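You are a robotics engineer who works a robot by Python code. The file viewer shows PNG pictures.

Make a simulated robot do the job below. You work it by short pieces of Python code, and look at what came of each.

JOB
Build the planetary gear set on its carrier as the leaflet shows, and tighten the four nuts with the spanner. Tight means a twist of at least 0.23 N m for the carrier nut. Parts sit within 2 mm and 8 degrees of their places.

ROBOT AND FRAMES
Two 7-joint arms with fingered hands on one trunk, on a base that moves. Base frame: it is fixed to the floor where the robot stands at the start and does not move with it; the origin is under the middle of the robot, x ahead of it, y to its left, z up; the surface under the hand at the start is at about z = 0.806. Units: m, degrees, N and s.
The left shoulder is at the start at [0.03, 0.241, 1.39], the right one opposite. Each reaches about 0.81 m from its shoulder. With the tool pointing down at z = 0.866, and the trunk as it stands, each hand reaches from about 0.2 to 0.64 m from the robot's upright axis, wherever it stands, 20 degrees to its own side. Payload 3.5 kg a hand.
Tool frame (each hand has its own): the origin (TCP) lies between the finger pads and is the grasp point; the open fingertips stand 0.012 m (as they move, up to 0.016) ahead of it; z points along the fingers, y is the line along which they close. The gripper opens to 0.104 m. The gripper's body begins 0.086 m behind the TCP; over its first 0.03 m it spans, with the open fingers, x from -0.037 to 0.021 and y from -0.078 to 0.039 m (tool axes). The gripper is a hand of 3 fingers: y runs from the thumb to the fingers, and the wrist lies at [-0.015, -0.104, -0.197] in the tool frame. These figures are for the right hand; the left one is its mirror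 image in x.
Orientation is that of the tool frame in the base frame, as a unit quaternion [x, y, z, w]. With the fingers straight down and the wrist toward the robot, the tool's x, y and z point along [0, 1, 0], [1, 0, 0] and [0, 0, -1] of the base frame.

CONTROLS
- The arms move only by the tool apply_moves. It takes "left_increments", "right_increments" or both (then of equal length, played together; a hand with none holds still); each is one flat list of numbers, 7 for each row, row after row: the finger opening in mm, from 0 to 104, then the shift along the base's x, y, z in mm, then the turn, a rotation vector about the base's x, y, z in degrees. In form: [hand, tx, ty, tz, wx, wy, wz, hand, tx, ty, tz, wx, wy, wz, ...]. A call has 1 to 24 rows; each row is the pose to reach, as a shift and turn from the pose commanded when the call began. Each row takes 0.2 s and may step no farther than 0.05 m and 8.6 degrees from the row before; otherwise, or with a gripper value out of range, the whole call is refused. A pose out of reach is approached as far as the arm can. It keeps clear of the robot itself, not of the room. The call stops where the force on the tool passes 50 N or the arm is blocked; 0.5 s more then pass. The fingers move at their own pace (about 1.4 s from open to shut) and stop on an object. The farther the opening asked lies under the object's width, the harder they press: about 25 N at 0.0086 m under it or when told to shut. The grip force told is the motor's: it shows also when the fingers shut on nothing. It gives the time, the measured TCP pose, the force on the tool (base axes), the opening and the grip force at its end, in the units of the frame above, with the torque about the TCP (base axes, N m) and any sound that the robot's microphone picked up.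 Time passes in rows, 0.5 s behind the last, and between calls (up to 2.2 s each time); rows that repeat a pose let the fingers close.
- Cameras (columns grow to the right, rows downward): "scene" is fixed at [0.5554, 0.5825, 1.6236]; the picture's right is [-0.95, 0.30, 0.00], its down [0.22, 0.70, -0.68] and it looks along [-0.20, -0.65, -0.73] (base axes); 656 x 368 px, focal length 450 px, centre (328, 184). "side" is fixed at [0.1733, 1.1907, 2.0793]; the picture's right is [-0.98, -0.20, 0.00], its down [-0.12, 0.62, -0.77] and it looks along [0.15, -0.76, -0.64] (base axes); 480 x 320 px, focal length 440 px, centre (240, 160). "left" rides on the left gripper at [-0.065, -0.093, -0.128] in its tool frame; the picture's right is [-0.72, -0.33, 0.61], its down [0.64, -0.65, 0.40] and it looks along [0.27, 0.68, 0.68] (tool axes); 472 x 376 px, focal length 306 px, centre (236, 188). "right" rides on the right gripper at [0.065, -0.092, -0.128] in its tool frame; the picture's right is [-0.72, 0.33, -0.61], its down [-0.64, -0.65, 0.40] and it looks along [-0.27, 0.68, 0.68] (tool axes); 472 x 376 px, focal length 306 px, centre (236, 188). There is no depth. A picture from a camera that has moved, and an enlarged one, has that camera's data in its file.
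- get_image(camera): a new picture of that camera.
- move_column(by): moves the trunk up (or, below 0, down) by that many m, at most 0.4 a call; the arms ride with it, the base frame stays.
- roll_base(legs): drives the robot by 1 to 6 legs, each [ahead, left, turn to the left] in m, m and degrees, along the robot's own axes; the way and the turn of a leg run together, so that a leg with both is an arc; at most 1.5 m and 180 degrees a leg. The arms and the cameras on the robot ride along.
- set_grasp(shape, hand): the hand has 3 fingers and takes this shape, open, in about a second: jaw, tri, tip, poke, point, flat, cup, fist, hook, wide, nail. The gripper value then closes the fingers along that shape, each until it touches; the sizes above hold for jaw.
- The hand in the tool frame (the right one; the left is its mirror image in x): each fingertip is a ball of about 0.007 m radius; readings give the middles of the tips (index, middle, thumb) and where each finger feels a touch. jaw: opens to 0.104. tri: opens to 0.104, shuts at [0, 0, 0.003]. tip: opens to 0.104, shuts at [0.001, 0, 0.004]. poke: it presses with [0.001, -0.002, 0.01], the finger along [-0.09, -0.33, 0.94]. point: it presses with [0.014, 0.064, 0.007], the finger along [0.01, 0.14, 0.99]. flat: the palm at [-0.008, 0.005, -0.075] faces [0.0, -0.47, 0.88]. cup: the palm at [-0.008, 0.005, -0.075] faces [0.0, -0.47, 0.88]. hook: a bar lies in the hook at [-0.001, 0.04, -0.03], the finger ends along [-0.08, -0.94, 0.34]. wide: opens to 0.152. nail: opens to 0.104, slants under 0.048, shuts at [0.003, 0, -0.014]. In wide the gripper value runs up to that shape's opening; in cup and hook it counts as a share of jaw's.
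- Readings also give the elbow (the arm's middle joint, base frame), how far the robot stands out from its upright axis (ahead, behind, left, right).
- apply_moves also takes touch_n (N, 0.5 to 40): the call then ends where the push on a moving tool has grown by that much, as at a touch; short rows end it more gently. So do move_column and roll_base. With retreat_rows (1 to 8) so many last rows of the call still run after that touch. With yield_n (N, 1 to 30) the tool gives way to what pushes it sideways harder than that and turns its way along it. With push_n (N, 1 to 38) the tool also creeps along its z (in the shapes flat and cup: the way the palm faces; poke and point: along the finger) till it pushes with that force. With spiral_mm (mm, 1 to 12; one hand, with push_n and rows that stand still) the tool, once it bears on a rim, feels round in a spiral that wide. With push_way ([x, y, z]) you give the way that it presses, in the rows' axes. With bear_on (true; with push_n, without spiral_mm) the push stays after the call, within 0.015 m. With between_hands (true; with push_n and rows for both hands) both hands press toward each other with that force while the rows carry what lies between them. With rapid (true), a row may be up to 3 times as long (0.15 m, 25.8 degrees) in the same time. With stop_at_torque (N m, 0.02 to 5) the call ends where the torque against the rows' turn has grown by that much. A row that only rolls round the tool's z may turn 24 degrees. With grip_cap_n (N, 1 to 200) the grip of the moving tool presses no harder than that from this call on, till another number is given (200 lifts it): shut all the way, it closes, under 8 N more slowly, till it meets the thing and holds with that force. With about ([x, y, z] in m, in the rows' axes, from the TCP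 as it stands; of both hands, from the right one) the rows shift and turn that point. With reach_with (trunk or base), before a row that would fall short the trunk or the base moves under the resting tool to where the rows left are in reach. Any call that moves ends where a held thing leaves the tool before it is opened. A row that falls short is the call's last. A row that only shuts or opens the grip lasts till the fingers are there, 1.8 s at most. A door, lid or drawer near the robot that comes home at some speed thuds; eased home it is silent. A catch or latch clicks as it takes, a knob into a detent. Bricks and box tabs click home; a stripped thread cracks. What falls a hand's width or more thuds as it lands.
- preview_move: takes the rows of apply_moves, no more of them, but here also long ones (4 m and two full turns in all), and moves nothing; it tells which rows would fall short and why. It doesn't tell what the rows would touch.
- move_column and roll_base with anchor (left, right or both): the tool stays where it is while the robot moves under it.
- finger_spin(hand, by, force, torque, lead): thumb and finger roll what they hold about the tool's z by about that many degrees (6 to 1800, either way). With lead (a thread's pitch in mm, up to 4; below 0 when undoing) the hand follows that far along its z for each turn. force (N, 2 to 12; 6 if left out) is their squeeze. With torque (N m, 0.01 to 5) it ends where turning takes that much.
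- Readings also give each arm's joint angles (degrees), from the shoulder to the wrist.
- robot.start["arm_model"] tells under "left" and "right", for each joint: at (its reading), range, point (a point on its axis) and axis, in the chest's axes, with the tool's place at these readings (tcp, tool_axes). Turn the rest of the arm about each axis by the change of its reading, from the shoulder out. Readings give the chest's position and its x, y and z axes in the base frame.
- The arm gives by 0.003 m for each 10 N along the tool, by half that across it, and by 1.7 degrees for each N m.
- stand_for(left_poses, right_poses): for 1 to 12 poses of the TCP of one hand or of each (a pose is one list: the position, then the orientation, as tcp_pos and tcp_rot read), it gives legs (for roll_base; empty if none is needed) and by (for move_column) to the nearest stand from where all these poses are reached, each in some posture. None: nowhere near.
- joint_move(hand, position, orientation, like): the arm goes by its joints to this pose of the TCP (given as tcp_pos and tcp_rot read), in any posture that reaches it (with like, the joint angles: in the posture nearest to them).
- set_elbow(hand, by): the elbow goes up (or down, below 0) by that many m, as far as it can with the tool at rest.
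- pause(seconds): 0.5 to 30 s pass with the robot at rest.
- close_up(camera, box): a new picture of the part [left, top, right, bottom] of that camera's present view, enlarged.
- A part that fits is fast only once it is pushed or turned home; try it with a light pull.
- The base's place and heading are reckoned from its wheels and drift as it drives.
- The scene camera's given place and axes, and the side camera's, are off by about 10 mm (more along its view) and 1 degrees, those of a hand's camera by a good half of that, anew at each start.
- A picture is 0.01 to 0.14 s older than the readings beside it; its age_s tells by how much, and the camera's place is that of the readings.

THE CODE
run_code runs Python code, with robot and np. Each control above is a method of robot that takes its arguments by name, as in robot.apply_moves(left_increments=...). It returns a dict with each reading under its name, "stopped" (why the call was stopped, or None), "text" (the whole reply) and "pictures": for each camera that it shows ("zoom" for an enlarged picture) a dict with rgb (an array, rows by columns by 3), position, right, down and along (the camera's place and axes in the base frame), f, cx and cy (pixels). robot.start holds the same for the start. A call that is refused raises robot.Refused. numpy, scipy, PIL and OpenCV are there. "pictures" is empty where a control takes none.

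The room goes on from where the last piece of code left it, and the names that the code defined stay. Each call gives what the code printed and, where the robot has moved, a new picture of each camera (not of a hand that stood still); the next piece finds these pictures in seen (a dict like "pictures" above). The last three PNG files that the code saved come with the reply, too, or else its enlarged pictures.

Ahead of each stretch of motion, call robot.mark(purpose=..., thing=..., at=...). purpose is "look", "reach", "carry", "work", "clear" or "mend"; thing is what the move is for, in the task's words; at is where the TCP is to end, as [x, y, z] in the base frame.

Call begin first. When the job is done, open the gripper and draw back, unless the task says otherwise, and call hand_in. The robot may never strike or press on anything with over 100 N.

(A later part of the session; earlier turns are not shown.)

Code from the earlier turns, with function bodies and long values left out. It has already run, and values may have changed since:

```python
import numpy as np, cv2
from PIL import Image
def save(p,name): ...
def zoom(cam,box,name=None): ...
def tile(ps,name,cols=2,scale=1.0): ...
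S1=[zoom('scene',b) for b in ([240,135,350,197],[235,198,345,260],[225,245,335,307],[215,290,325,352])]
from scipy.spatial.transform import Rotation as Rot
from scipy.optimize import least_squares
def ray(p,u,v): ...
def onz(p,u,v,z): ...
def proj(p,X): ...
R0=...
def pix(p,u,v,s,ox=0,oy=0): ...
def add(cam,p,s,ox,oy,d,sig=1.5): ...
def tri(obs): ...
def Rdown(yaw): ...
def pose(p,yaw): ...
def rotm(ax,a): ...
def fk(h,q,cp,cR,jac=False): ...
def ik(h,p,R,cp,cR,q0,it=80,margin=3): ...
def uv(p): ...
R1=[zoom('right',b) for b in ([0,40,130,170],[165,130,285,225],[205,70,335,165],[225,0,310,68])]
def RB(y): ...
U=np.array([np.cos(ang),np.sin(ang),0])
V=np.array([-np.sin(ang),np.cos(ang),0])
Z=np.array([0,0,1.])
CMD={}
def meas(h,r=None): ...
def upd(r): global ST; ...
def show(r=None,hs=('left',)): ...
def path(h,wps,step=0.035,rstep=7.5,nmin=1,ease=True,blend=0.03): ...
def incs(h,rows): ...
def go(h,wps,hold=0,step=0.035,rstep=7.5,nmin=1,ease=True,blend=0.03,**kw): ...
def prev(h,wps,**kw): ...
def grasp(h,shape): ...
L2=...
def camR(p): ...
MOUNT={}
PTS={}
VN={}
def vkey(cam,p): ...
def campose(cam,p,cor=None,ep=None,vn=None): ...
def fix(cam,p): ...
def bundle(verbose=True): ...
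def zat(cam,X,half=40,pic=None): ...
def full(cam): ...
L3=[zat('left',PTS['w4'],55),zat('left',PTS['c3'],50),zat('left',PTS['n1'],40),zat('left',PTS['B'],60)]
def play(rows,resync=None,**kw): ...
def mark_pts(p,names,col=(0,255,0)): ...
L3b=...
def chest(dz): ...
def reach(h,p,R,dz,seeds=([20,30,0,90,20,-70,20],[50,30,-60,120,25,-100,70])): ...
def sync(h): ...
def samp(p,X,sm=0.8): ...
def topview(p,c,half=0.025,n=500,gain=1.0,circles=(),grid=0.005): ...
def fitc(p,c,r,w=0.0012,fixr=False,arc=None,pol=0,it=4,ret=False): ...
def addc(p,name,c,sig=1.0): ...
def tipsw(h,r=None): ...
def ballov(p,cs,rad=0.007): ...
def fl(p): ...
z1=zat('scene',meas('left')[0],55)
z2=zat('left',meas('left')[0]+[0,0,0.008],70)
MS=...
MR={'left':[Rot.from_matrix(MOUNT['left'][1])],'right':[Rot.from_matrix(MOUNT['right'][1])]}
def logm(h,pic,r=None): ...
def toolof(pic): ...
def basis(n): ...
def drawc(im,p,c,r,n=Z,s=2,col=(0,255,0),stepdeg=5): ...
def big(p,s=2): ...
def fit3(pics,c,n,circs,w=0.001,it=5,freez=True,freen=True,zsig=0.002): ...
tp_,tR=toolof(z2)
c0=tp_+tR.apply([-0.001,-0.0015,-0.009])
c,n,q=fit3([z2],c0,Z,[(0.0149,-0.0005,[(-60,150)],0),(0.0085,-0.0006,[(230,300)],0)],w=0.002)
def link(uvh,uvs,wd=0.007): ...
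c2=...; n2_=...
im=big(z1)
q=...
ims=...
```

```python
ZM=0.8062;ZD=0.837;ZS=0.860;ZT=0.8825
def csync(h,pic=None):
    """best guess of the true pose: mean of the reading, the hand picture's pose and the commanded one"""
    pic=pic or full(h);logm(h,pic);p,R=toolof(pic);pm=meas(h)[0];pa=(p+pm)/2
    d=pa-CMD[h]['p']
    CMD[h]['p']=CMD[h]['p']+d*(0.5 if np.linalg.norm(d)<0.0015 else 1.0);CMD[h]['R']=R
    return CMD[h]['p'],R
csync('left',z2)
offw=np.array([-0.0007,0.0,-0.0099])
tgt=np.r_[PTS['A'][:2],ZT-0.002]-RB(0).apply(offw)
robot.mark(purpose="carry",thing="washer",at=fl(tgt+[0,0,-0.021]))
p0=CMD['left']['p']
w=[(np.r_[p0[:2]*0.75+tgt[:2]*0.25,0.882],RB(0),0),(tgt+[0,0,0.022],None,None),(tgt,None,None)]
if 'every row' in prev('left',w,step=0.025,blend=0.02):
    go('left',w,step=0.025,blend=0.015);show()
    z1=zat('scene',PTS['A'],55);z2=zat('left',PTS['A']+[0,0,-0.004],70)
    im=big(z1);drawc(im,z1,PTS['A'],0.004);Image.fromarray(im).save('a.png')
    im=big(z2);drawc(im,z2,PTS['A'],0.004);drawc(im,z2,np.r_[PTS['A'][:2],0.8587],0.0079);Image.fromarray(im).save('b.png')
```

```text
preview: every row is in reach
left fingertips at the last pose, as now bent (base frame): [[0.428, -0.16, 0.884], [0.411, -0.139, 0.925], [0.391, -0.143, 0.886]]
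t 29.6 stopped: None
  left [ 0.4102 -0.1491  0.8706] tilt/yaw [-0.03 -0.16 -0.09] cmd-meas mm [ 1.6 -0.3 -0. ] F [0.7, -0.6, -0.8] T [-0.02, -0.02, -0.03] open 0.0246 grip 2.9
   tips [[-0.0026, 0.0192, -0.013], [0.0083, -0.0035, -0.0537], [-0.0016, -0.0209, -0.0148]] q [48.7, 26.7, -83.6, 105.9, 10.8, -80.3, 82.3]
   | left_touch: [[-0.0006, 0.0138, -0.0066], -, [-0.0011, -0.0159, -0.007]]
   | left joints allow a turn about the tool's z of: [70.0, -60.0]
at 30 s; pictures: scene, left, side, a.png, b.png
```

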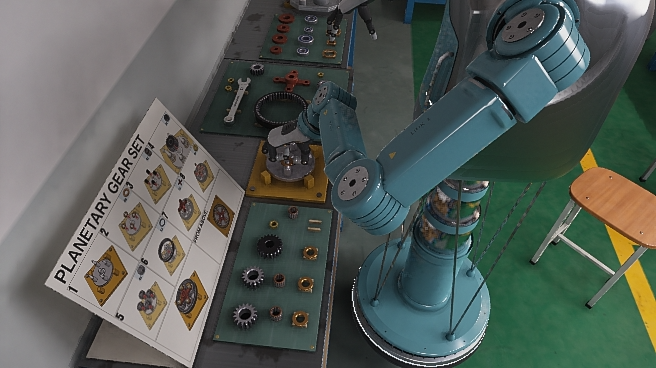

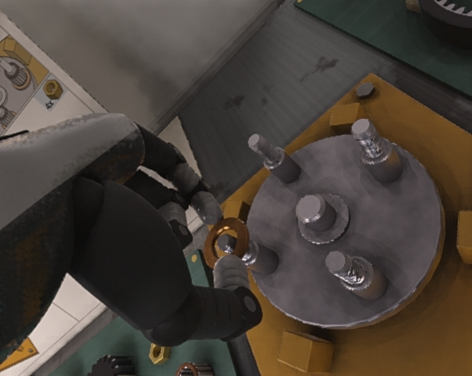

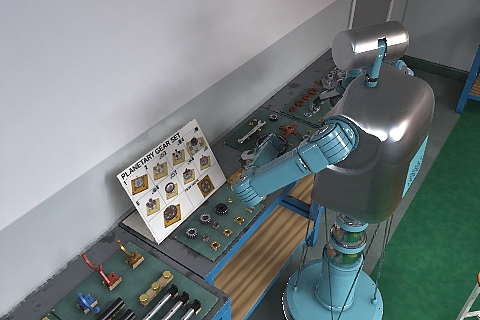

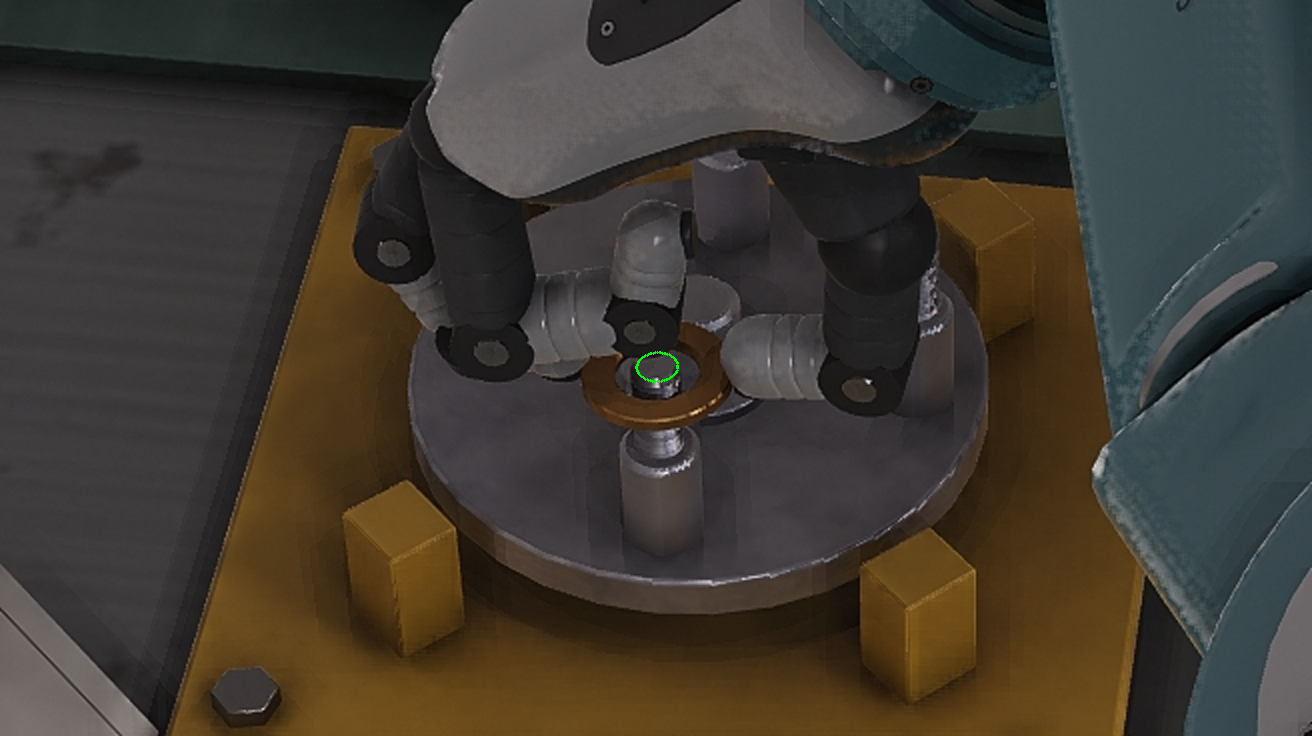

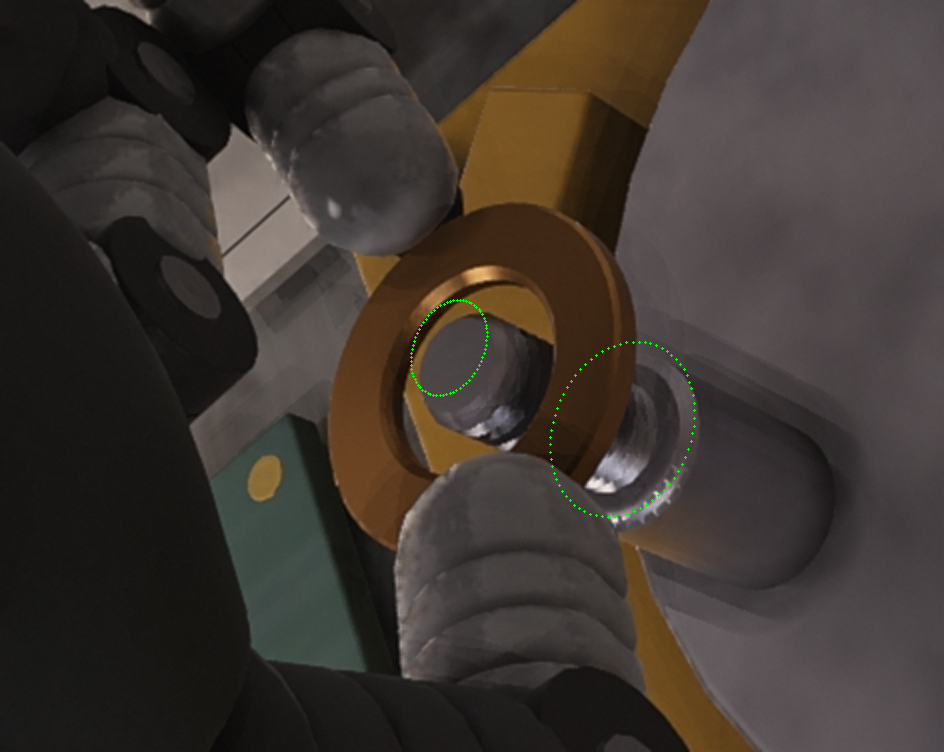

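```python
def edge_score(p,C,r,n=Z,arc=None,d=0.00018):
    """mean radial colour step on circles with centres C (N,3)"""
    a,b=basis(n);th=np.radians(np.arange(0,360,9.) if arc is None else np.concatenate([np.arange(x,y,9.) for x,y in arc]));D=np.cos(th)[:,None]*a+np.sin(th)[:,None]*b
    I1=samp(p,C[:,None,:]+D*(r+d),1.2);I0=samp(p,C[:,None,:]+D*(r-d),1.2)
    return np.nan_to_num(np.minimum(np.linalg.norm(I1-I0,axis=2),25)).mean(1)
def findc(p,c,r,span=0.0025,arc=None,n=Z):
    g=np.arange(-span,span+1e-9,0.00015);C=(np.array(c)+g[:,None,None]*U+g[None,:,None]*V).reshape(-1,3)
    s=edge_score(p,C,r,n,arc);return C[s.argmax()],s.max()
def shiftview(pics,dt):
    for p in pics: p.setdefault('pos0',np.array(p['position']));p['position']=np.array(p['position'])+dt
def register(pics,feats,verbose=True):
    """feats: (pic,centre,r[,arc]); moves the view's place so that these circles fit"""
    obs=[]
    for f_ in feats:
        p,c,r=f_[:3];arc=f_[3] if len(f_)>3 else None
        c1,s=findc(p,c,r,arc=arc);c2,r2,q=fitc(p,c1,r,w=0.0005,fixr=True,arc=arc)
        if q>0.3: obs.append((p,np.array(c),c2,q))
        else: print('weak',c,q)
    def f(x):
        out=[]
        for p,c,c2,q in obs:
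            o=fix(p['cam'],p)['position'];d=c2-o;P=o+x+d*((c[2]-o[2]-x[2])/d[2]);out+=list((P-c)[:2]/0.0001)
        return np.r_[out,x/0.0015]
    s=least_squares(f,np.zeros(3),x_scale=1e-3,loss='soft_l1');shiftview(pics,s.x)
    if verbose: print('view shift mm',(s.x*1e3).round(2),'resid mm',(s.fun[:-3]*0.1).round(2),[o[3] for o in obs])
    return s.x
for n in('B','D'): print(fitc(L2[0] if n=='B' else L2[1],PTS[n],0.004,w=0.0008))
print(fitc(L3b[1],PTS['O'],0.0072,w=0.001),fitc(L3b[1],PTS['O']-[0,0,0.0015],0.0088,w=0.0007,arc=(120,270)))
zs={n:zat('left',PTS[n],40) for n in 'BCDO'}
RO=0.0073
register(list(zs.values())+[z2],[(zs[n],PTS[n],0.00395) for n in 'BCD']+[(zs['O'],PTS['O'],RO)])
tp_,tR=toolof(z2);print(tp_,CMD['left']['p'])
c0=tp_+tR.apply(offw)
WH=[(0.0149,-0.0005,[(-60,150)],0,0),(0.0085,-0.0006,[(230,300)],0,0)];WS=[(0.0149,-0.0005,[(40,150)],0,1),(0.0085,-0.0006,[(50,150)],0,1)]
for pics,cs in(([z2],WH),([z2,z1],WH+WS)):
    c,n,q=fit3(pics,c0,[0,-0.05,1],cs,w=0.0012);print(c,n,q,'tool',tR.inv().apply(c-tp_),'off pin u,v',((c-PTS['A'])@U*1e3).round(2),((c-PTS['A'])@V*1e3).round(2))
im=big(z1,4);drawc(im,z1,PTS['A'],0.004,s=4);drawc(im,z1,c-0.0005*n,0.0149,n,s=4);drawc(im,z1,c-0.0006*n,0.0085,n,s=4);Image.fromarray(im[500:1100,900:1750]).save('a.png')
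im=big(z2);drawc(im,z2,PTS['A'],0.004);drawc(im,z2,np.r_[PTS['A'][:2],0.8587],0.0079);drawc(im,z2,c-0.0005*n,0.0149,n);drawc(im,z2,c-0.0006*n,0.0085,n);Image.fromarray(im).save('b.png')
```

```text
(array([ 0.4355, -0.2094,  0.8825]), np.float64(0.004004917687760501), np.float64(0.87))
(array([ 0.3757, -0.2326,  0.8825]), np.float64(0.003994356536559488), np.float64(0.96))
(array([ 0.3932, -0.1916,  0.8576]), np.float64(0.007022085236385827), np.float64(0.83)) (array([ 0.393 , -0.1913,  0.8561]), np.float64(0.009005340503575564), np.float64(0.86))
view shift mm [ 1.09 -1.    0.8 ] resid mm [-0.02  0.12 -0.03 -0.2  -0.05 -0.11  0.19  0.22] [np.float64(0.93), np.float64(0.8), np.float64(0.97), np.float64(0.52)]
[ 0.4118 -0.1487  0.8708] [ 0.4118 -0.1494  0.8706]
[ 0.4108 -0.1501  0.8822] [ 0.0135 -0.0465  0.9988] 0.63 tool [-0.0017 -0.0003 -0.0114] off pin u,v -0.68 -0.32
[ 0.4121 -0.1496  0.8806] [-0.014  -0.0265  0.9995] 0.35 tool [-0.0007  0.0007 -0.0098] off pin u,v 0.37 0.66
at 30 s; pictures: a.png, b.png
```

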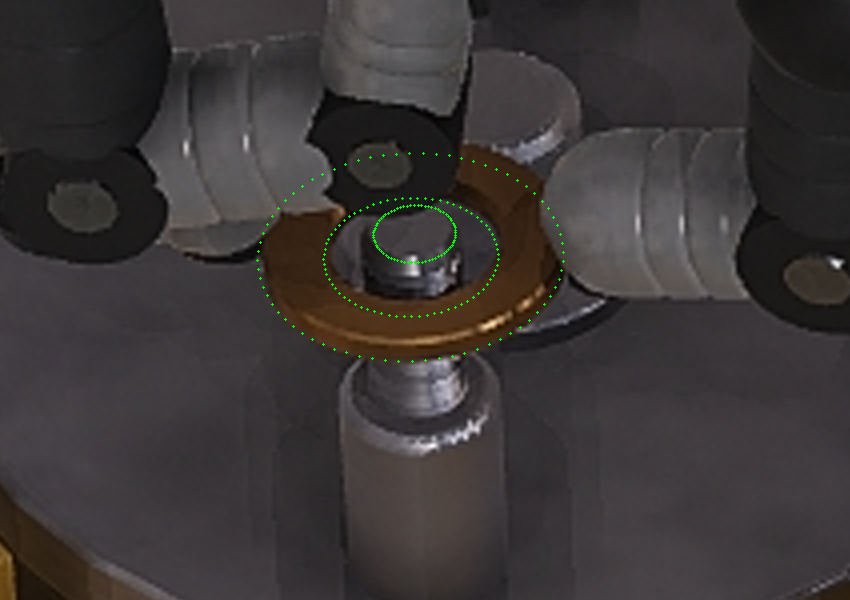

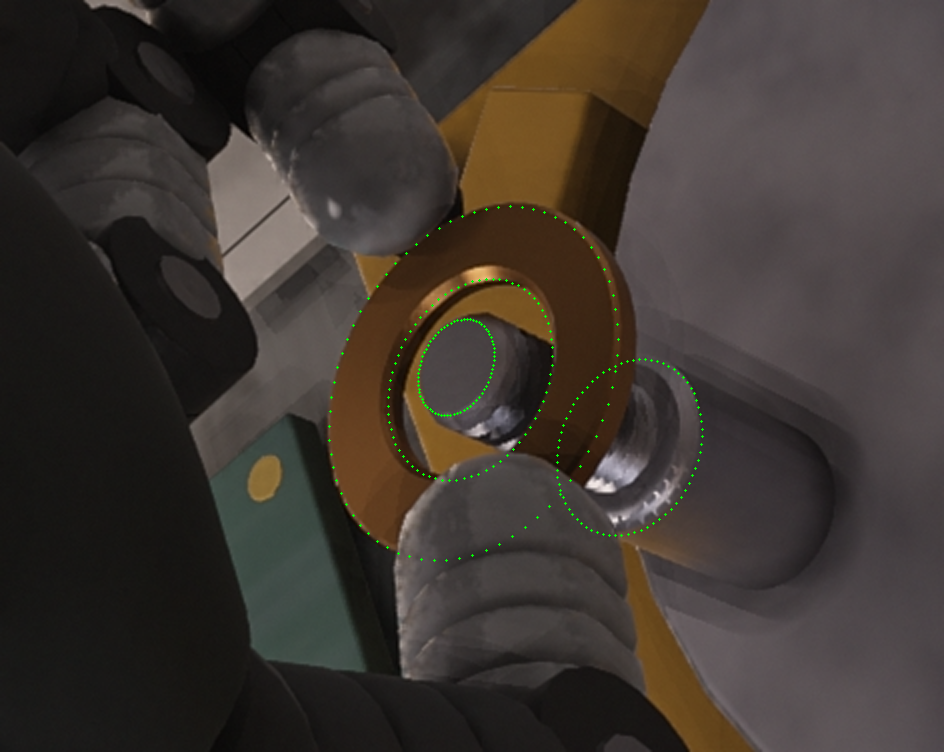

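```python
RO=0.007
CMD['left']['p']=tp_.copy()
p0=CMD['left']['p']
go('left',[(p0+[0,0,-0.0215]+0.0001*U-0.0002*V,None,None)],step=0.006,touch_n=2);show()
z1=zat('scene',PTS['A']-[0,0,0.02],55);z2=zat('left',PTS['A']+[0,0,-0.02],70)
Image.fromarray(big(z1)).save('a.png');Image.fromarray(big(z2)).save('b.png')
```

```text
t 31.2 stopped: None
  left [ 0.4118 -0.15    0.8493] tilt/yaw [-0.13 -0.22 -0.02] cmd-meas mm [0.  1.1 0. ] F [1.3, -0.9, 1.1] T [0.0, 0.02, 0.02] open 0.0244 grip 2.5
   tips [[-0.0033, 0.0196, -0.014], [0.0083, -0.0035, -0.0537], [-0.0016, -0.0209, -0.0148]] q [46.9, 25.9, -84.2, 102.3, 8.7, -77.2, 82.8]
   | left_touch: [[-0.0018, 0.0138, -0.0078], -, [-0.0018, -0.0158, -0.0081]]
   | left joints allow a turn about the tool's z of: [60.0, -130.0]
at 31 s; pictures: scene, left, side, a.png, b.png
```

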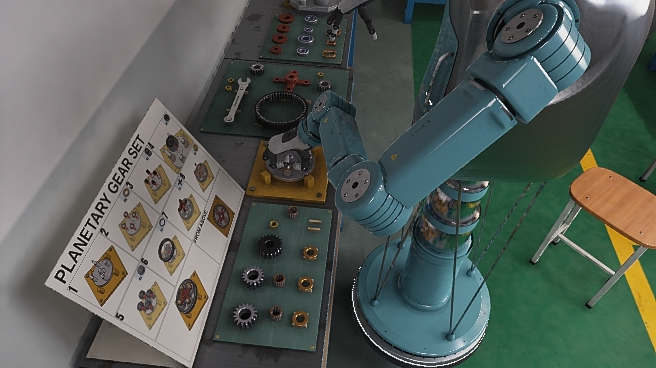

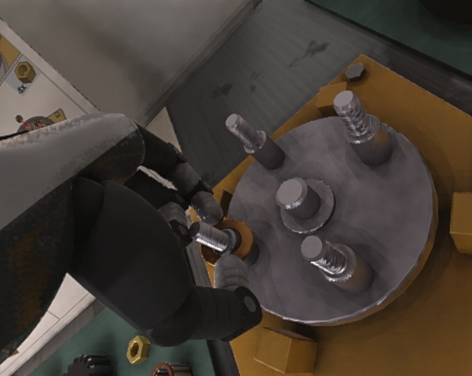

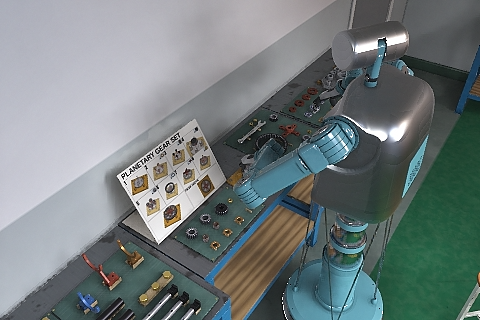

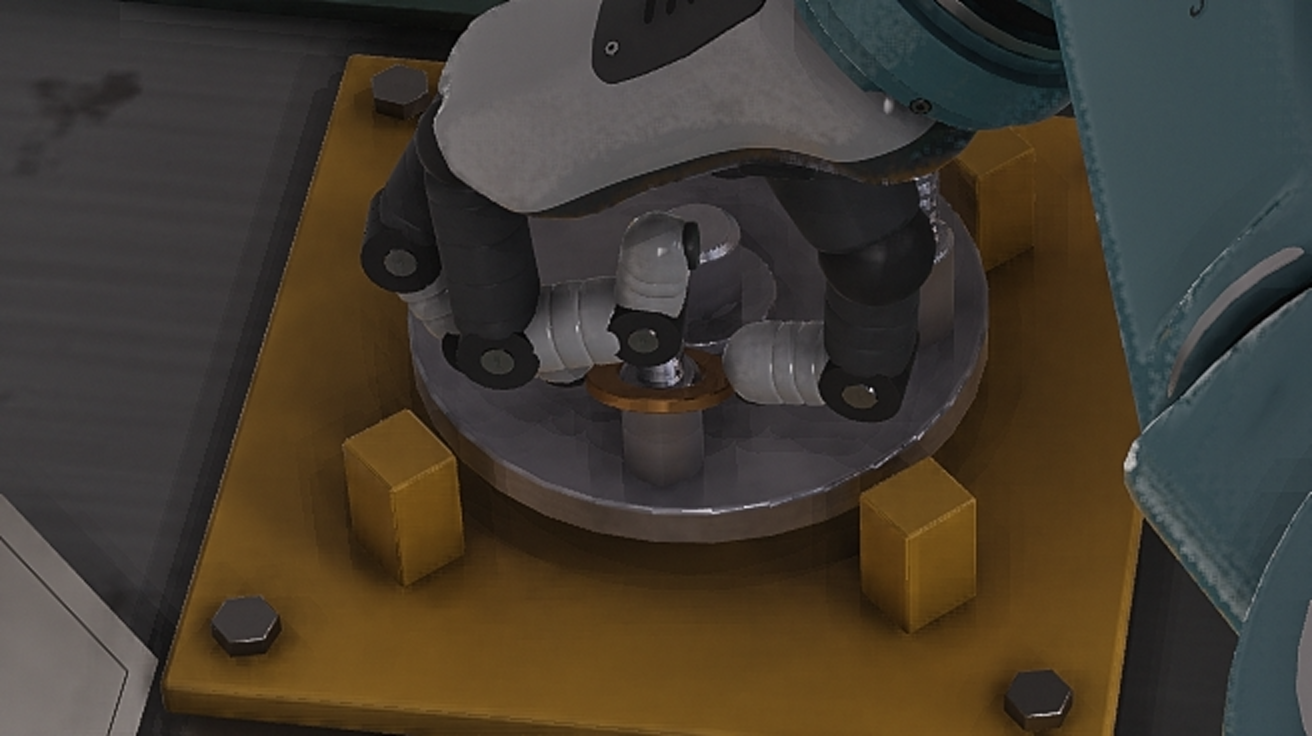

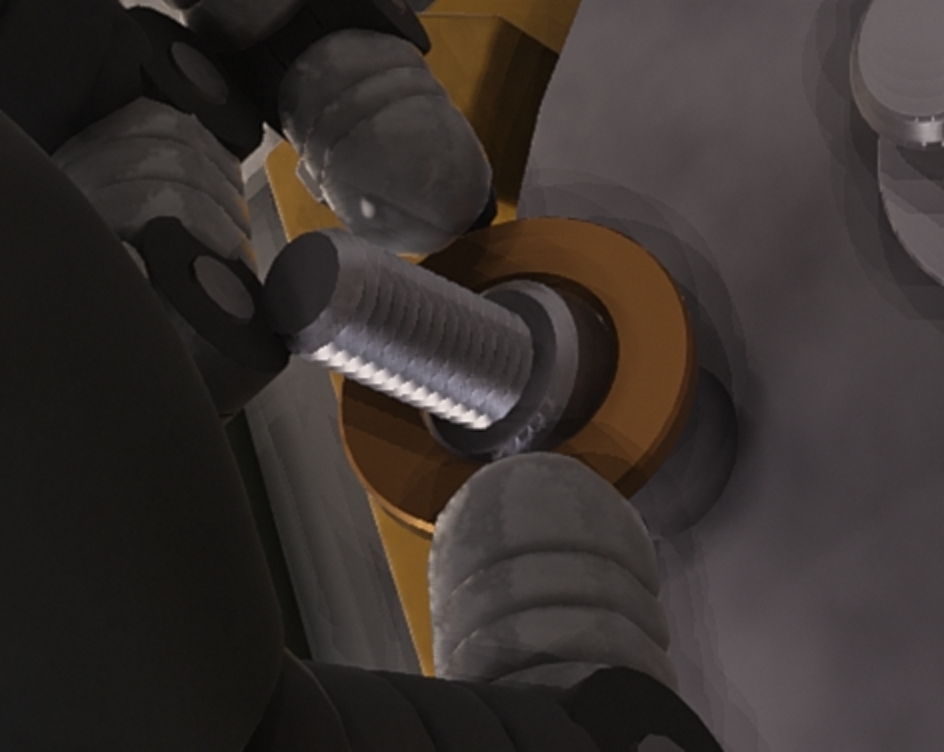

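```python
def regcar(h,names='BCDO',extra=()):
    zs={n:zat(h,PTS[n],40) for n in names}
    logm(h,zs[names[0]])
    register(list(zs.values())+list(extra),[(zs[n],PTS[n],RO if n=='O' else 0.00398) for n in names])
    p,R=toolof(zs[names[0]]);print('true tcp',p,'cmd-true mm',((CMD[h]['p']-p)*1e3).round(2));return p,R
tp_,tR=regcar('left','BCDO',[z2])
c0=tp_+tR.apply([-0.0012,0.0,-0.0100])
n0=Z*np.cos(0.3)-V*np.sin(0.3)
c,n,q=fit3([z2],c0,n0,[(0.0149,-0.0005,[(-60,20),(100,150)],0,0),(0.0085,-0.0006,[(230,300)],0,0)],w=0.0015);print(c,n,q,'tool',tR.inv().apply(c-tp_),'off pin u,v',((c-PTS['A'])@U*1e3).round(2),((c-PTS['A'])@V*1e3).round(2))
im=big(z1,4);drawc(im,z1,c-0.0005*n,0.0149,n,s=4);drawc(im,z1,c-0.0006*n,0.0085,n,s=4);Image.fromarray(im[500:1100,900:1750]).save('a.png')
im=big(z2);drawc(im,z2,PTS['A'],0.004);drawc(im,z2,np.r_[PTS['A'][:2],0.8587],0.0079);drawc(im,z2,c-0.0005*n,0.0149,n);drawc(im,z2,c-0.0006*n,0.0085,n);Image.fromarray(im).save('b.png')
```

```text
view shift mm [ 0.96  0.19 -1.59] resid mm [ 0.07  0.12 -0.02 -0.1  -0.06  0.01  0.   -0.02] [np.float64(0.82), np.float64(0.83), np.float64(1.0), np.float64(0.84)]
true tcp [ 0.4122 -0.1491  0.8489] cmd-true mm [-0.36  0.14  0.42]
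[ 0.4098 -0.1521  0.8608] [-0.1227 -0.4174  0.9004] 0.68 tool [-0.0037 -0.001  -0.0119] off pin u,v -0.8 -2.53
at 31 s; pictures: a.png, b.png
```

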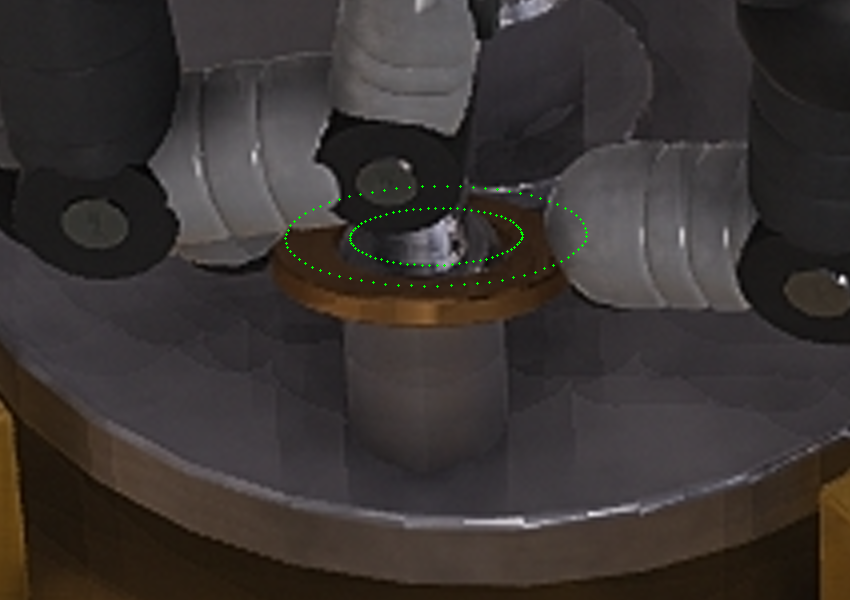

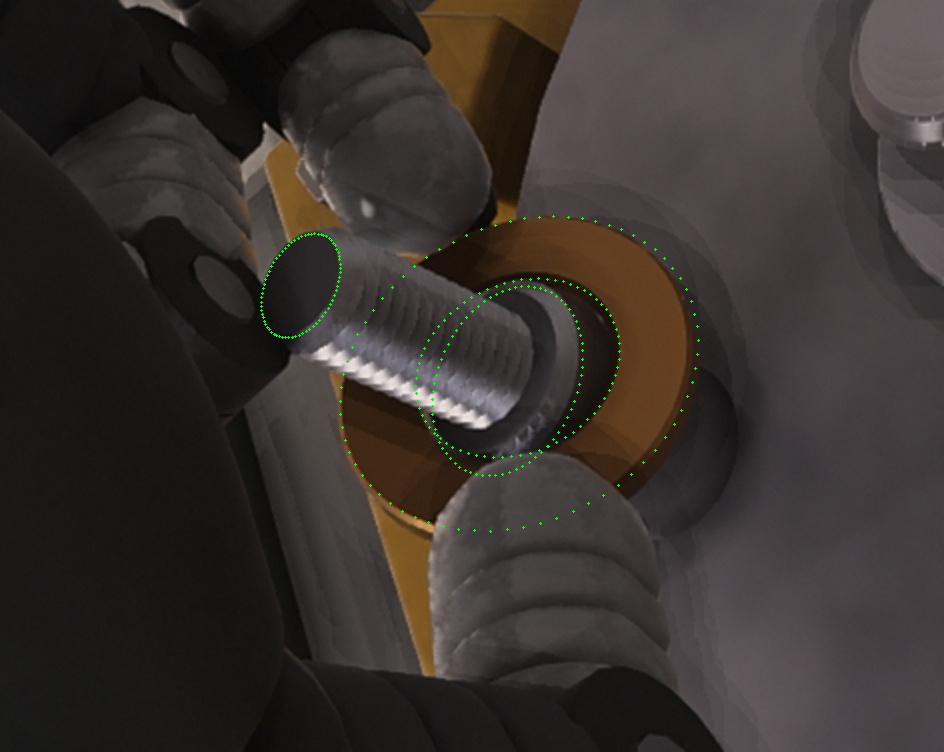

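```python
CMD['left']['p']=tp_.copy()
robot.mark(purpose="carry",thing="washer",at=fl(tp_+0.0018*V))
go('left',[(tp_+0.0018*V-0.0003*Z,None,None)],nmin=2);show()
z1=zat('scene',PTS['A']-[0,0,0.02],55);z2=zat('left',PTS['A']+[0,0,-0.02],70)
tile([big(z1,3)[350:850,650:1350],big(z2)[150:650,150:850]],'a.png')
```

```text
t 31.9 stopped: None
  left [ 0.412  -0.1488  0.8502] tilt/yaw [-0.13 -0.22 -0.09] cmd-meas mm [ 0.9  1.4 -1.6] F [1.2, -0.9, 1.2] T [0.01, -0.02, -0.05] open 0.0248 grip 3.0
   tips [[-0.0033, 0.0196, -0.014], [0.0083, -0.0035, -0.0537], [-0.0016, -0.0209, -0.0148]] q [46.8, 26.1, -84.2, 102.4, 8.6, -77.1, 82.8]
   | left_touch: [[-0.0015, 0.0139, -0.0081], -, [-0.0019, -0.0162, -0.0077]]
   | left joints allow a turn about the tool's z of: [60.0, -130.0]
at 32 s; pictures: scene, side, a.png
```

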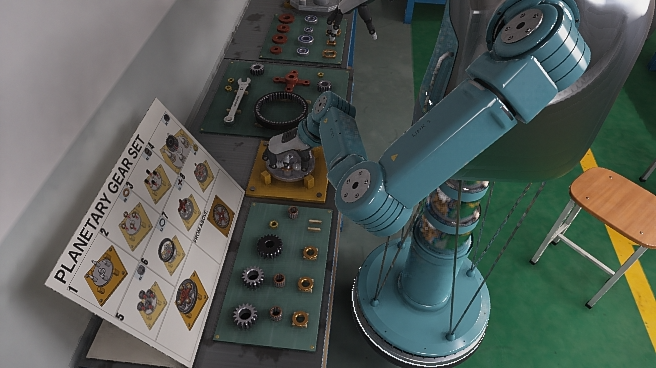

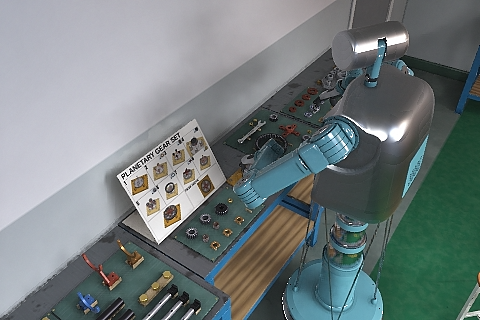

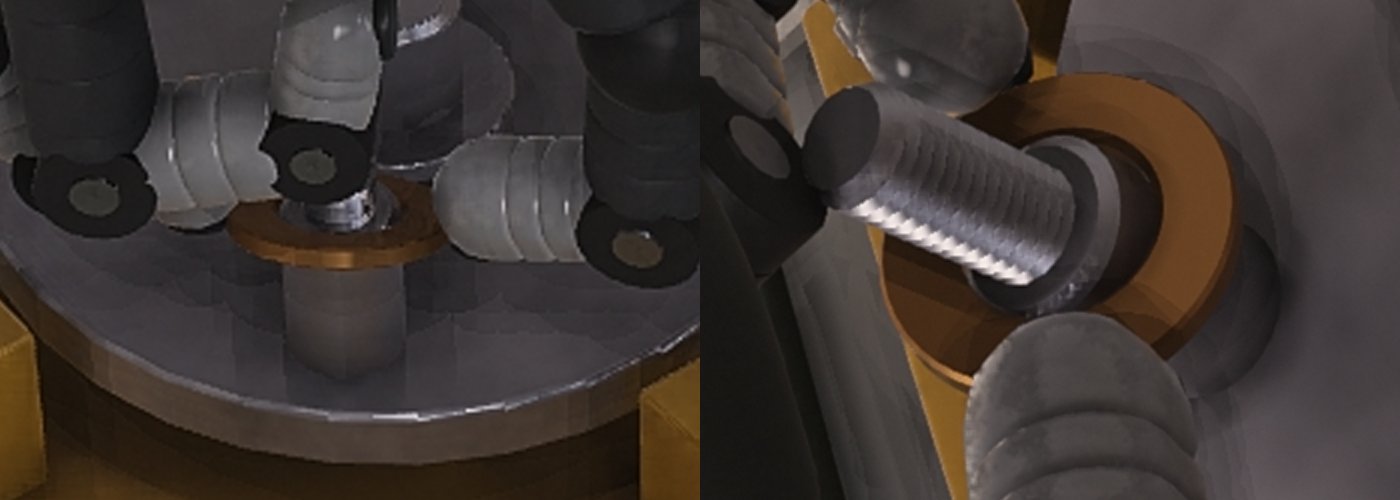

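```python
robot.mark(purpose="clear",thing="washer",at=fl(CMD['left']['p']))
go('left',[(None,None,38)]);show()
z1=zat('scene',PTS['A']-[0,0,0.02],55);z2=zat('left',PTS['A']+[0,0,-0.02],70)
tile([big(z1,3)[350:850,650:1350],big(z2)[150:650,150:850]],'a.png')
```

```text
t 33.2 stopped: None
  left [ 0.4116 -0.1492  0.8486] tilt/yaw [ 0.03 -0.25 -0.02] cmd-meas mm [1.3 1.8 0. ] F [0.6, -0.6, 0.3] T [0.01, -0.02, -0.02] open 0.0378 grip 0.0
   tips [[-0.0021, 0.026, -0.014], [0.0087, -0.0037, -0.0479], [-0.0013, -0.0265, -0.0147]] q [46.8, 26.1, -84.2, 102.3, 8.6, -77.0, 82.8]
   | left_mean force: [0.38, -0.07, 0.54]
   | right_mean force: [-0.25, -0.05, -0.09]
   | left joints allow a turn about the tool's z of: [60.0, -130.0]
at 33 s; pictures: scene, left, side, a.png
```

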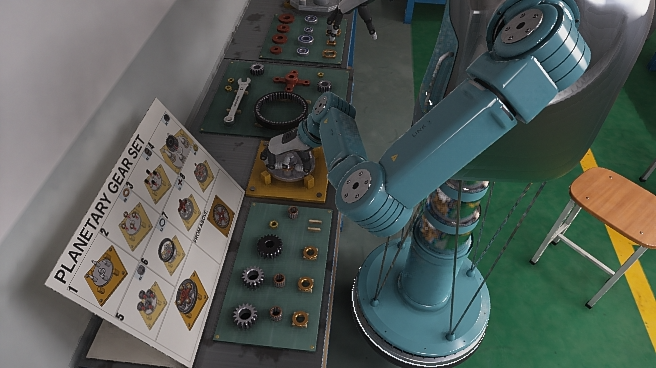

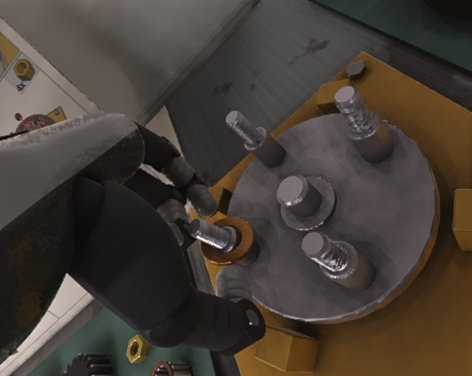

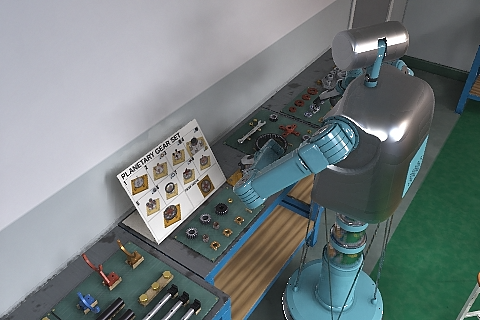

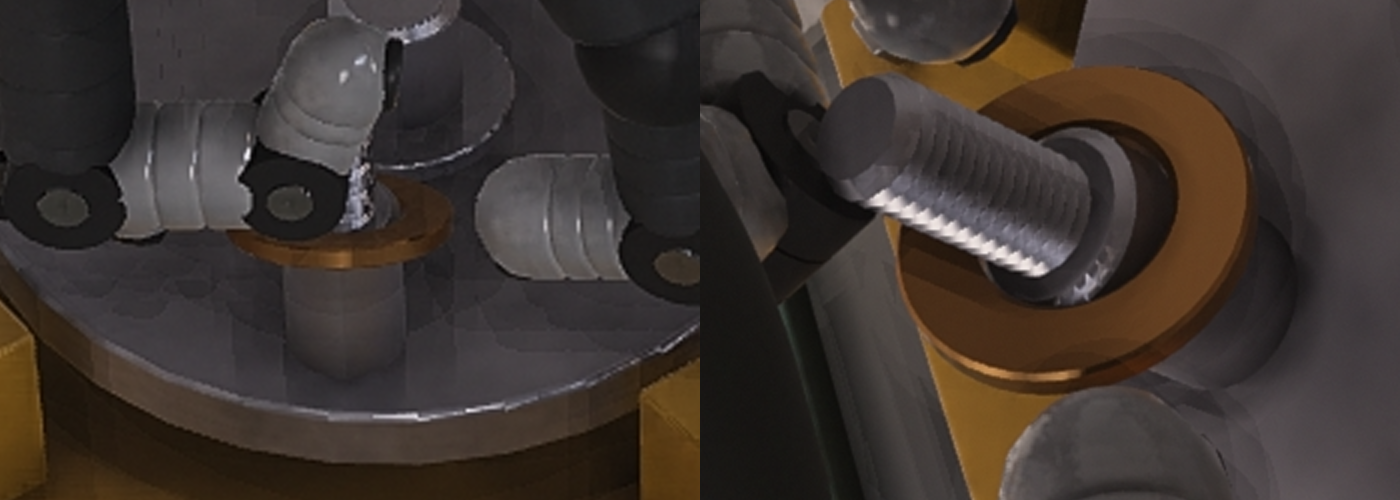

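```python
tp_,tR=regcar('left','BCDO',[z2])
print('tcp rel pin u,v',(tp_-PTS['A'])@U,(tp_-PTS['A'])@V)
CMD['left']['p']=tp_.copy()
A0=np.r_[PTS['A'][:2],0]
ti=tR.apply([-0.001,0.026,0]);ti[2]=0
pa=A0+0.002*U+0.0148*V-ti+[0,0,0.862]
robot.mark(purpose="mend",thing="washer",at=fl(pa-[0,0,0.009]))
go('left',[(tp_+[0,0,0.013]+0.004*V,None,None),(pa+0.008*U+0.001*V,None,None),(pa,None,None)],step=0.012,blend=0.005);show()
z1=zat('scene',PTS['A']-[0,0,0.02],55);z2=zat('left',PTS['A']+[0,0,-0.02],70)
tile([big(z1,3)[350:850,650:1350],big(z2)[150:650,150:850]],'a.png')
tp_,tR=regcar('left','BCDO',[z2])
print('index rel pin u,v',(tp_+ti-PTS['A'])@U,(tp_+ti-PTS['A'])@V)
```

```text
view shift mm [ 0.27  0.85 -1.36] resid mm [ 0.08  0.12 -0.03 -0.09 -0.    0.03 -0.04 -0.04] [np.float64(0.77), np.float64(0.93), np.float64(0.99), np.float64(0.84)]
true tcp [ 0.4126 -0.1479  0.8474] cmd-true mm [0.29 0.5  1.24]
tcp rel pin u,v 0.00014431292702680508 0.002398812429850141
t 34.5 stopped: None
  left [ 0.3952 -0.1243  0.8637] tilt/yaw [ 0.09 -0.35 -0.02] cmd-meas mm [ 0.8 -1.6 -1.7] F [0.0, -0.9, -0.2] T [0.04, 0.01, 0.03] open 0.0378 grip 0.1
   tips [[-0.0021, 0.026, -0.014], [0.0086, -0.0039, -0.0467], [-0.0013, -0.0265, -0.0147]] q [45.4, 30.2, -83.9, 110.6, 7.6, -81.1, 83.5]
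   | left joints allow a turn about the tool's z of: [70.0, -100.0]
view shift mm [ 0.27 -0.26 -1.3 ] resid mm [ 0.05  0.14 -0.02 -0.14  0.02 -0.01 -0.06  0.01] [np.float64(0.93), np.float64(0.98), np.float64(0.98), np.float64(0.87)]
true tcp [ 0.3964 -0.1257  0.8626] cmd-true mm [-0.42 -0.2  -0.65]
index rel pin u,v 0.0023022662300336335 0.015152572250630027
at 35 s; pictures: scene, left, side, a.png
```

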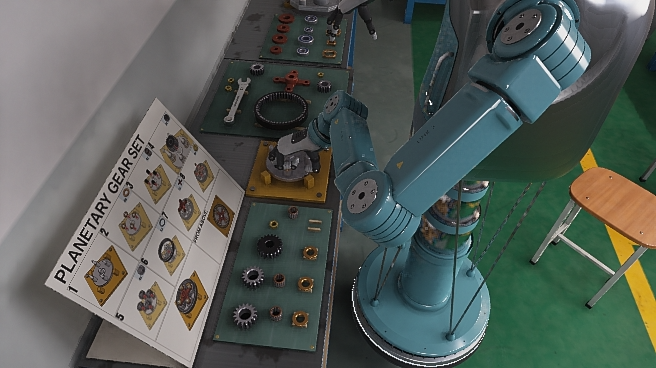

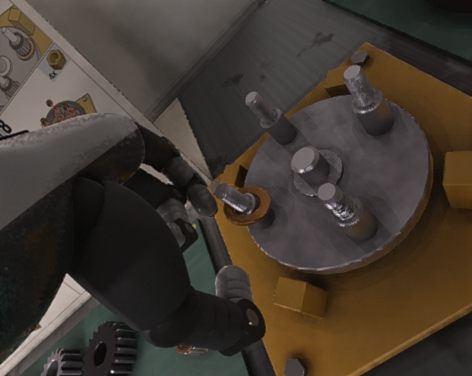

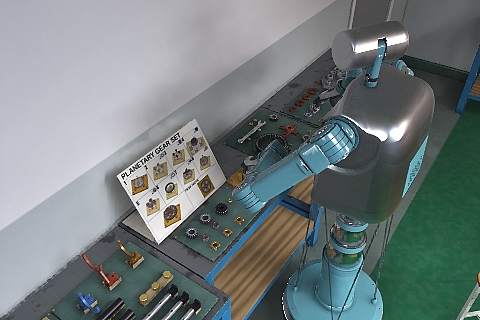

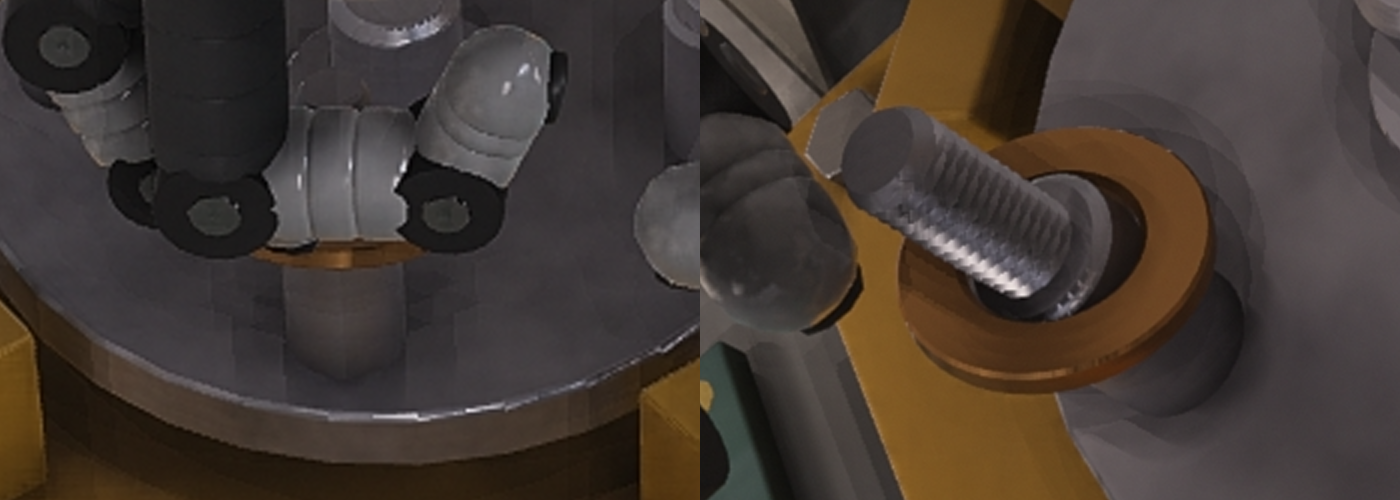

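```python
CMD['left']['p']=tp_.copy()
go('left',[(tp_-0.0095*Z-0.001*V-0.0015*U,None,None)],step=0.004,touch_n=2.5);show()
z1=zat('scene',PTS['A']-[0,0,0.02],55);z2=zat('left',PTS['A']+[0,0,-0.03],70)
tile([big(z1,3)[350:850,650:1350],big(z2)[150:650,150:850]],'a.png')
```

```text
t 35.8 stopped: None
  left [ 0.3938 -0.1259  0.8549] tilt/yaw [ 0.09 -0.35 -0.02] cmd-meas mm [ 0.8 -0.1 -1.8] F [-0.2, -0.4, -0.6] T [-0.03, -0.01, -0.02] open 0.0378 grip 0.0
   tips [[-0.0021, 0.026, -0.014], [0.0086, -0.0039, -0.0467], [-0.0013, -0.0265, -0.0147]] q [45.4, 29.7, -85.2, 109.1, 6.9, -79.9, 84.6]
   | left joints allow a turn about the tool's z of: [70.0, -60.0]
at 36 s; pictures: scene, left, side, a.png
```

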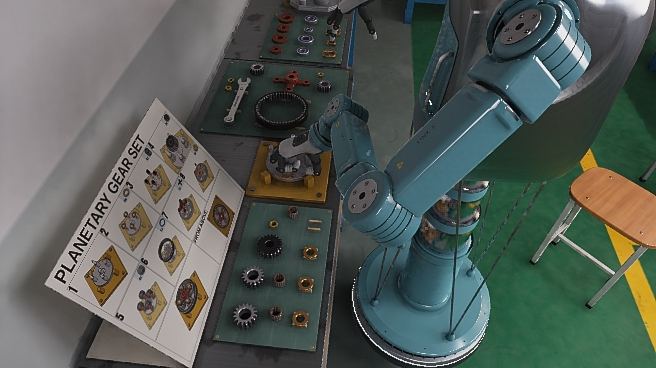

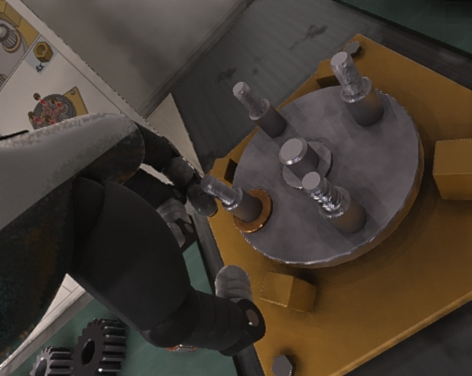

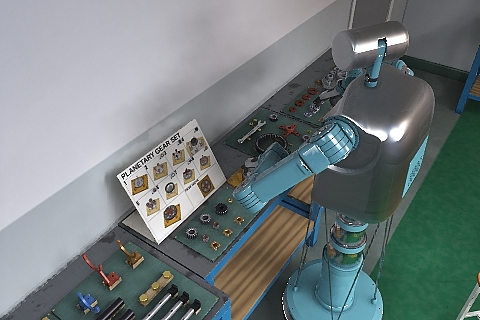

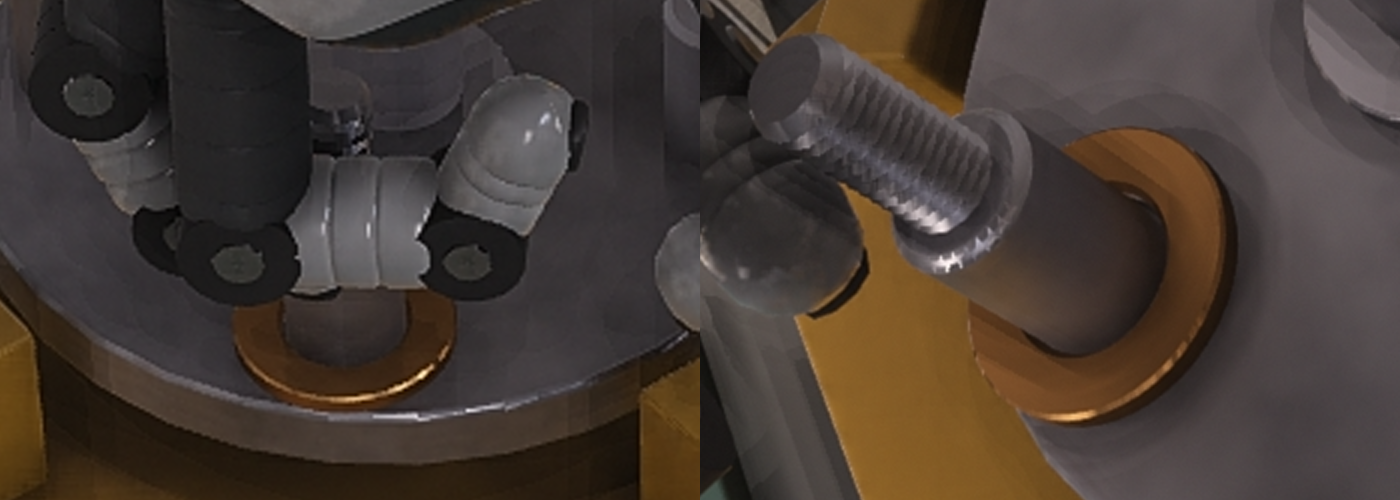

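```python
robot.mark(purpose="reach",thing="washer",at=fl(PTS['w3']+[0,0,0.003]))
p0=CMD['left']['p']
w=[(p0+0.02*Z+0.025*V,None,None),(PTS['w3']+[0,0,0.045],RB(0),60)]
go('left',w);grasp('left','tri');csync('left')
go('left',[(PTS['w3']+[0,0,0.022],RB(0),42)],nmin=4,hold=2);show()
z1=zat('scene',PTS['w3']+[0,0,0.01],55);z2=zat('left',PTS['w3']+[0,0,0.01],80)
T=tipsw('left')
Image.fromarray(ballov(z1,T)).save('a.png');Image.fromarray(ballov(z2,T)).save('b.png')
```

```text
t 40.6 stopped: None
  left [0.4175 0.0662 0.8386] tilt/yaw [ 0.07  0.32 -0.02] cmd-meas mm [ 1.5 -0.6  1. ] F [-0.7, 0.6, -0.7] T [0.0, -0.01, -0.03] open 0.0435 grip 0.1
   tips [[-0.0095, 0.0285, 0.0041], [0.0082, 0.0274, 0.0043], [0.0007, -0.0283, 0.0028]] q [37.3, 64.7, -85.8, 121.6, 0.9, -56.8, 87.8]
   | left_mean force: [0.31, 0.25, 0.01]
   | right_mean force: [0.53, -0.11, 0.19]
   | left joints allow a turn about the tool's z of: [50.0, -110.0]
at 41 s; pictures: scene, left, side, a.png, b.png
```

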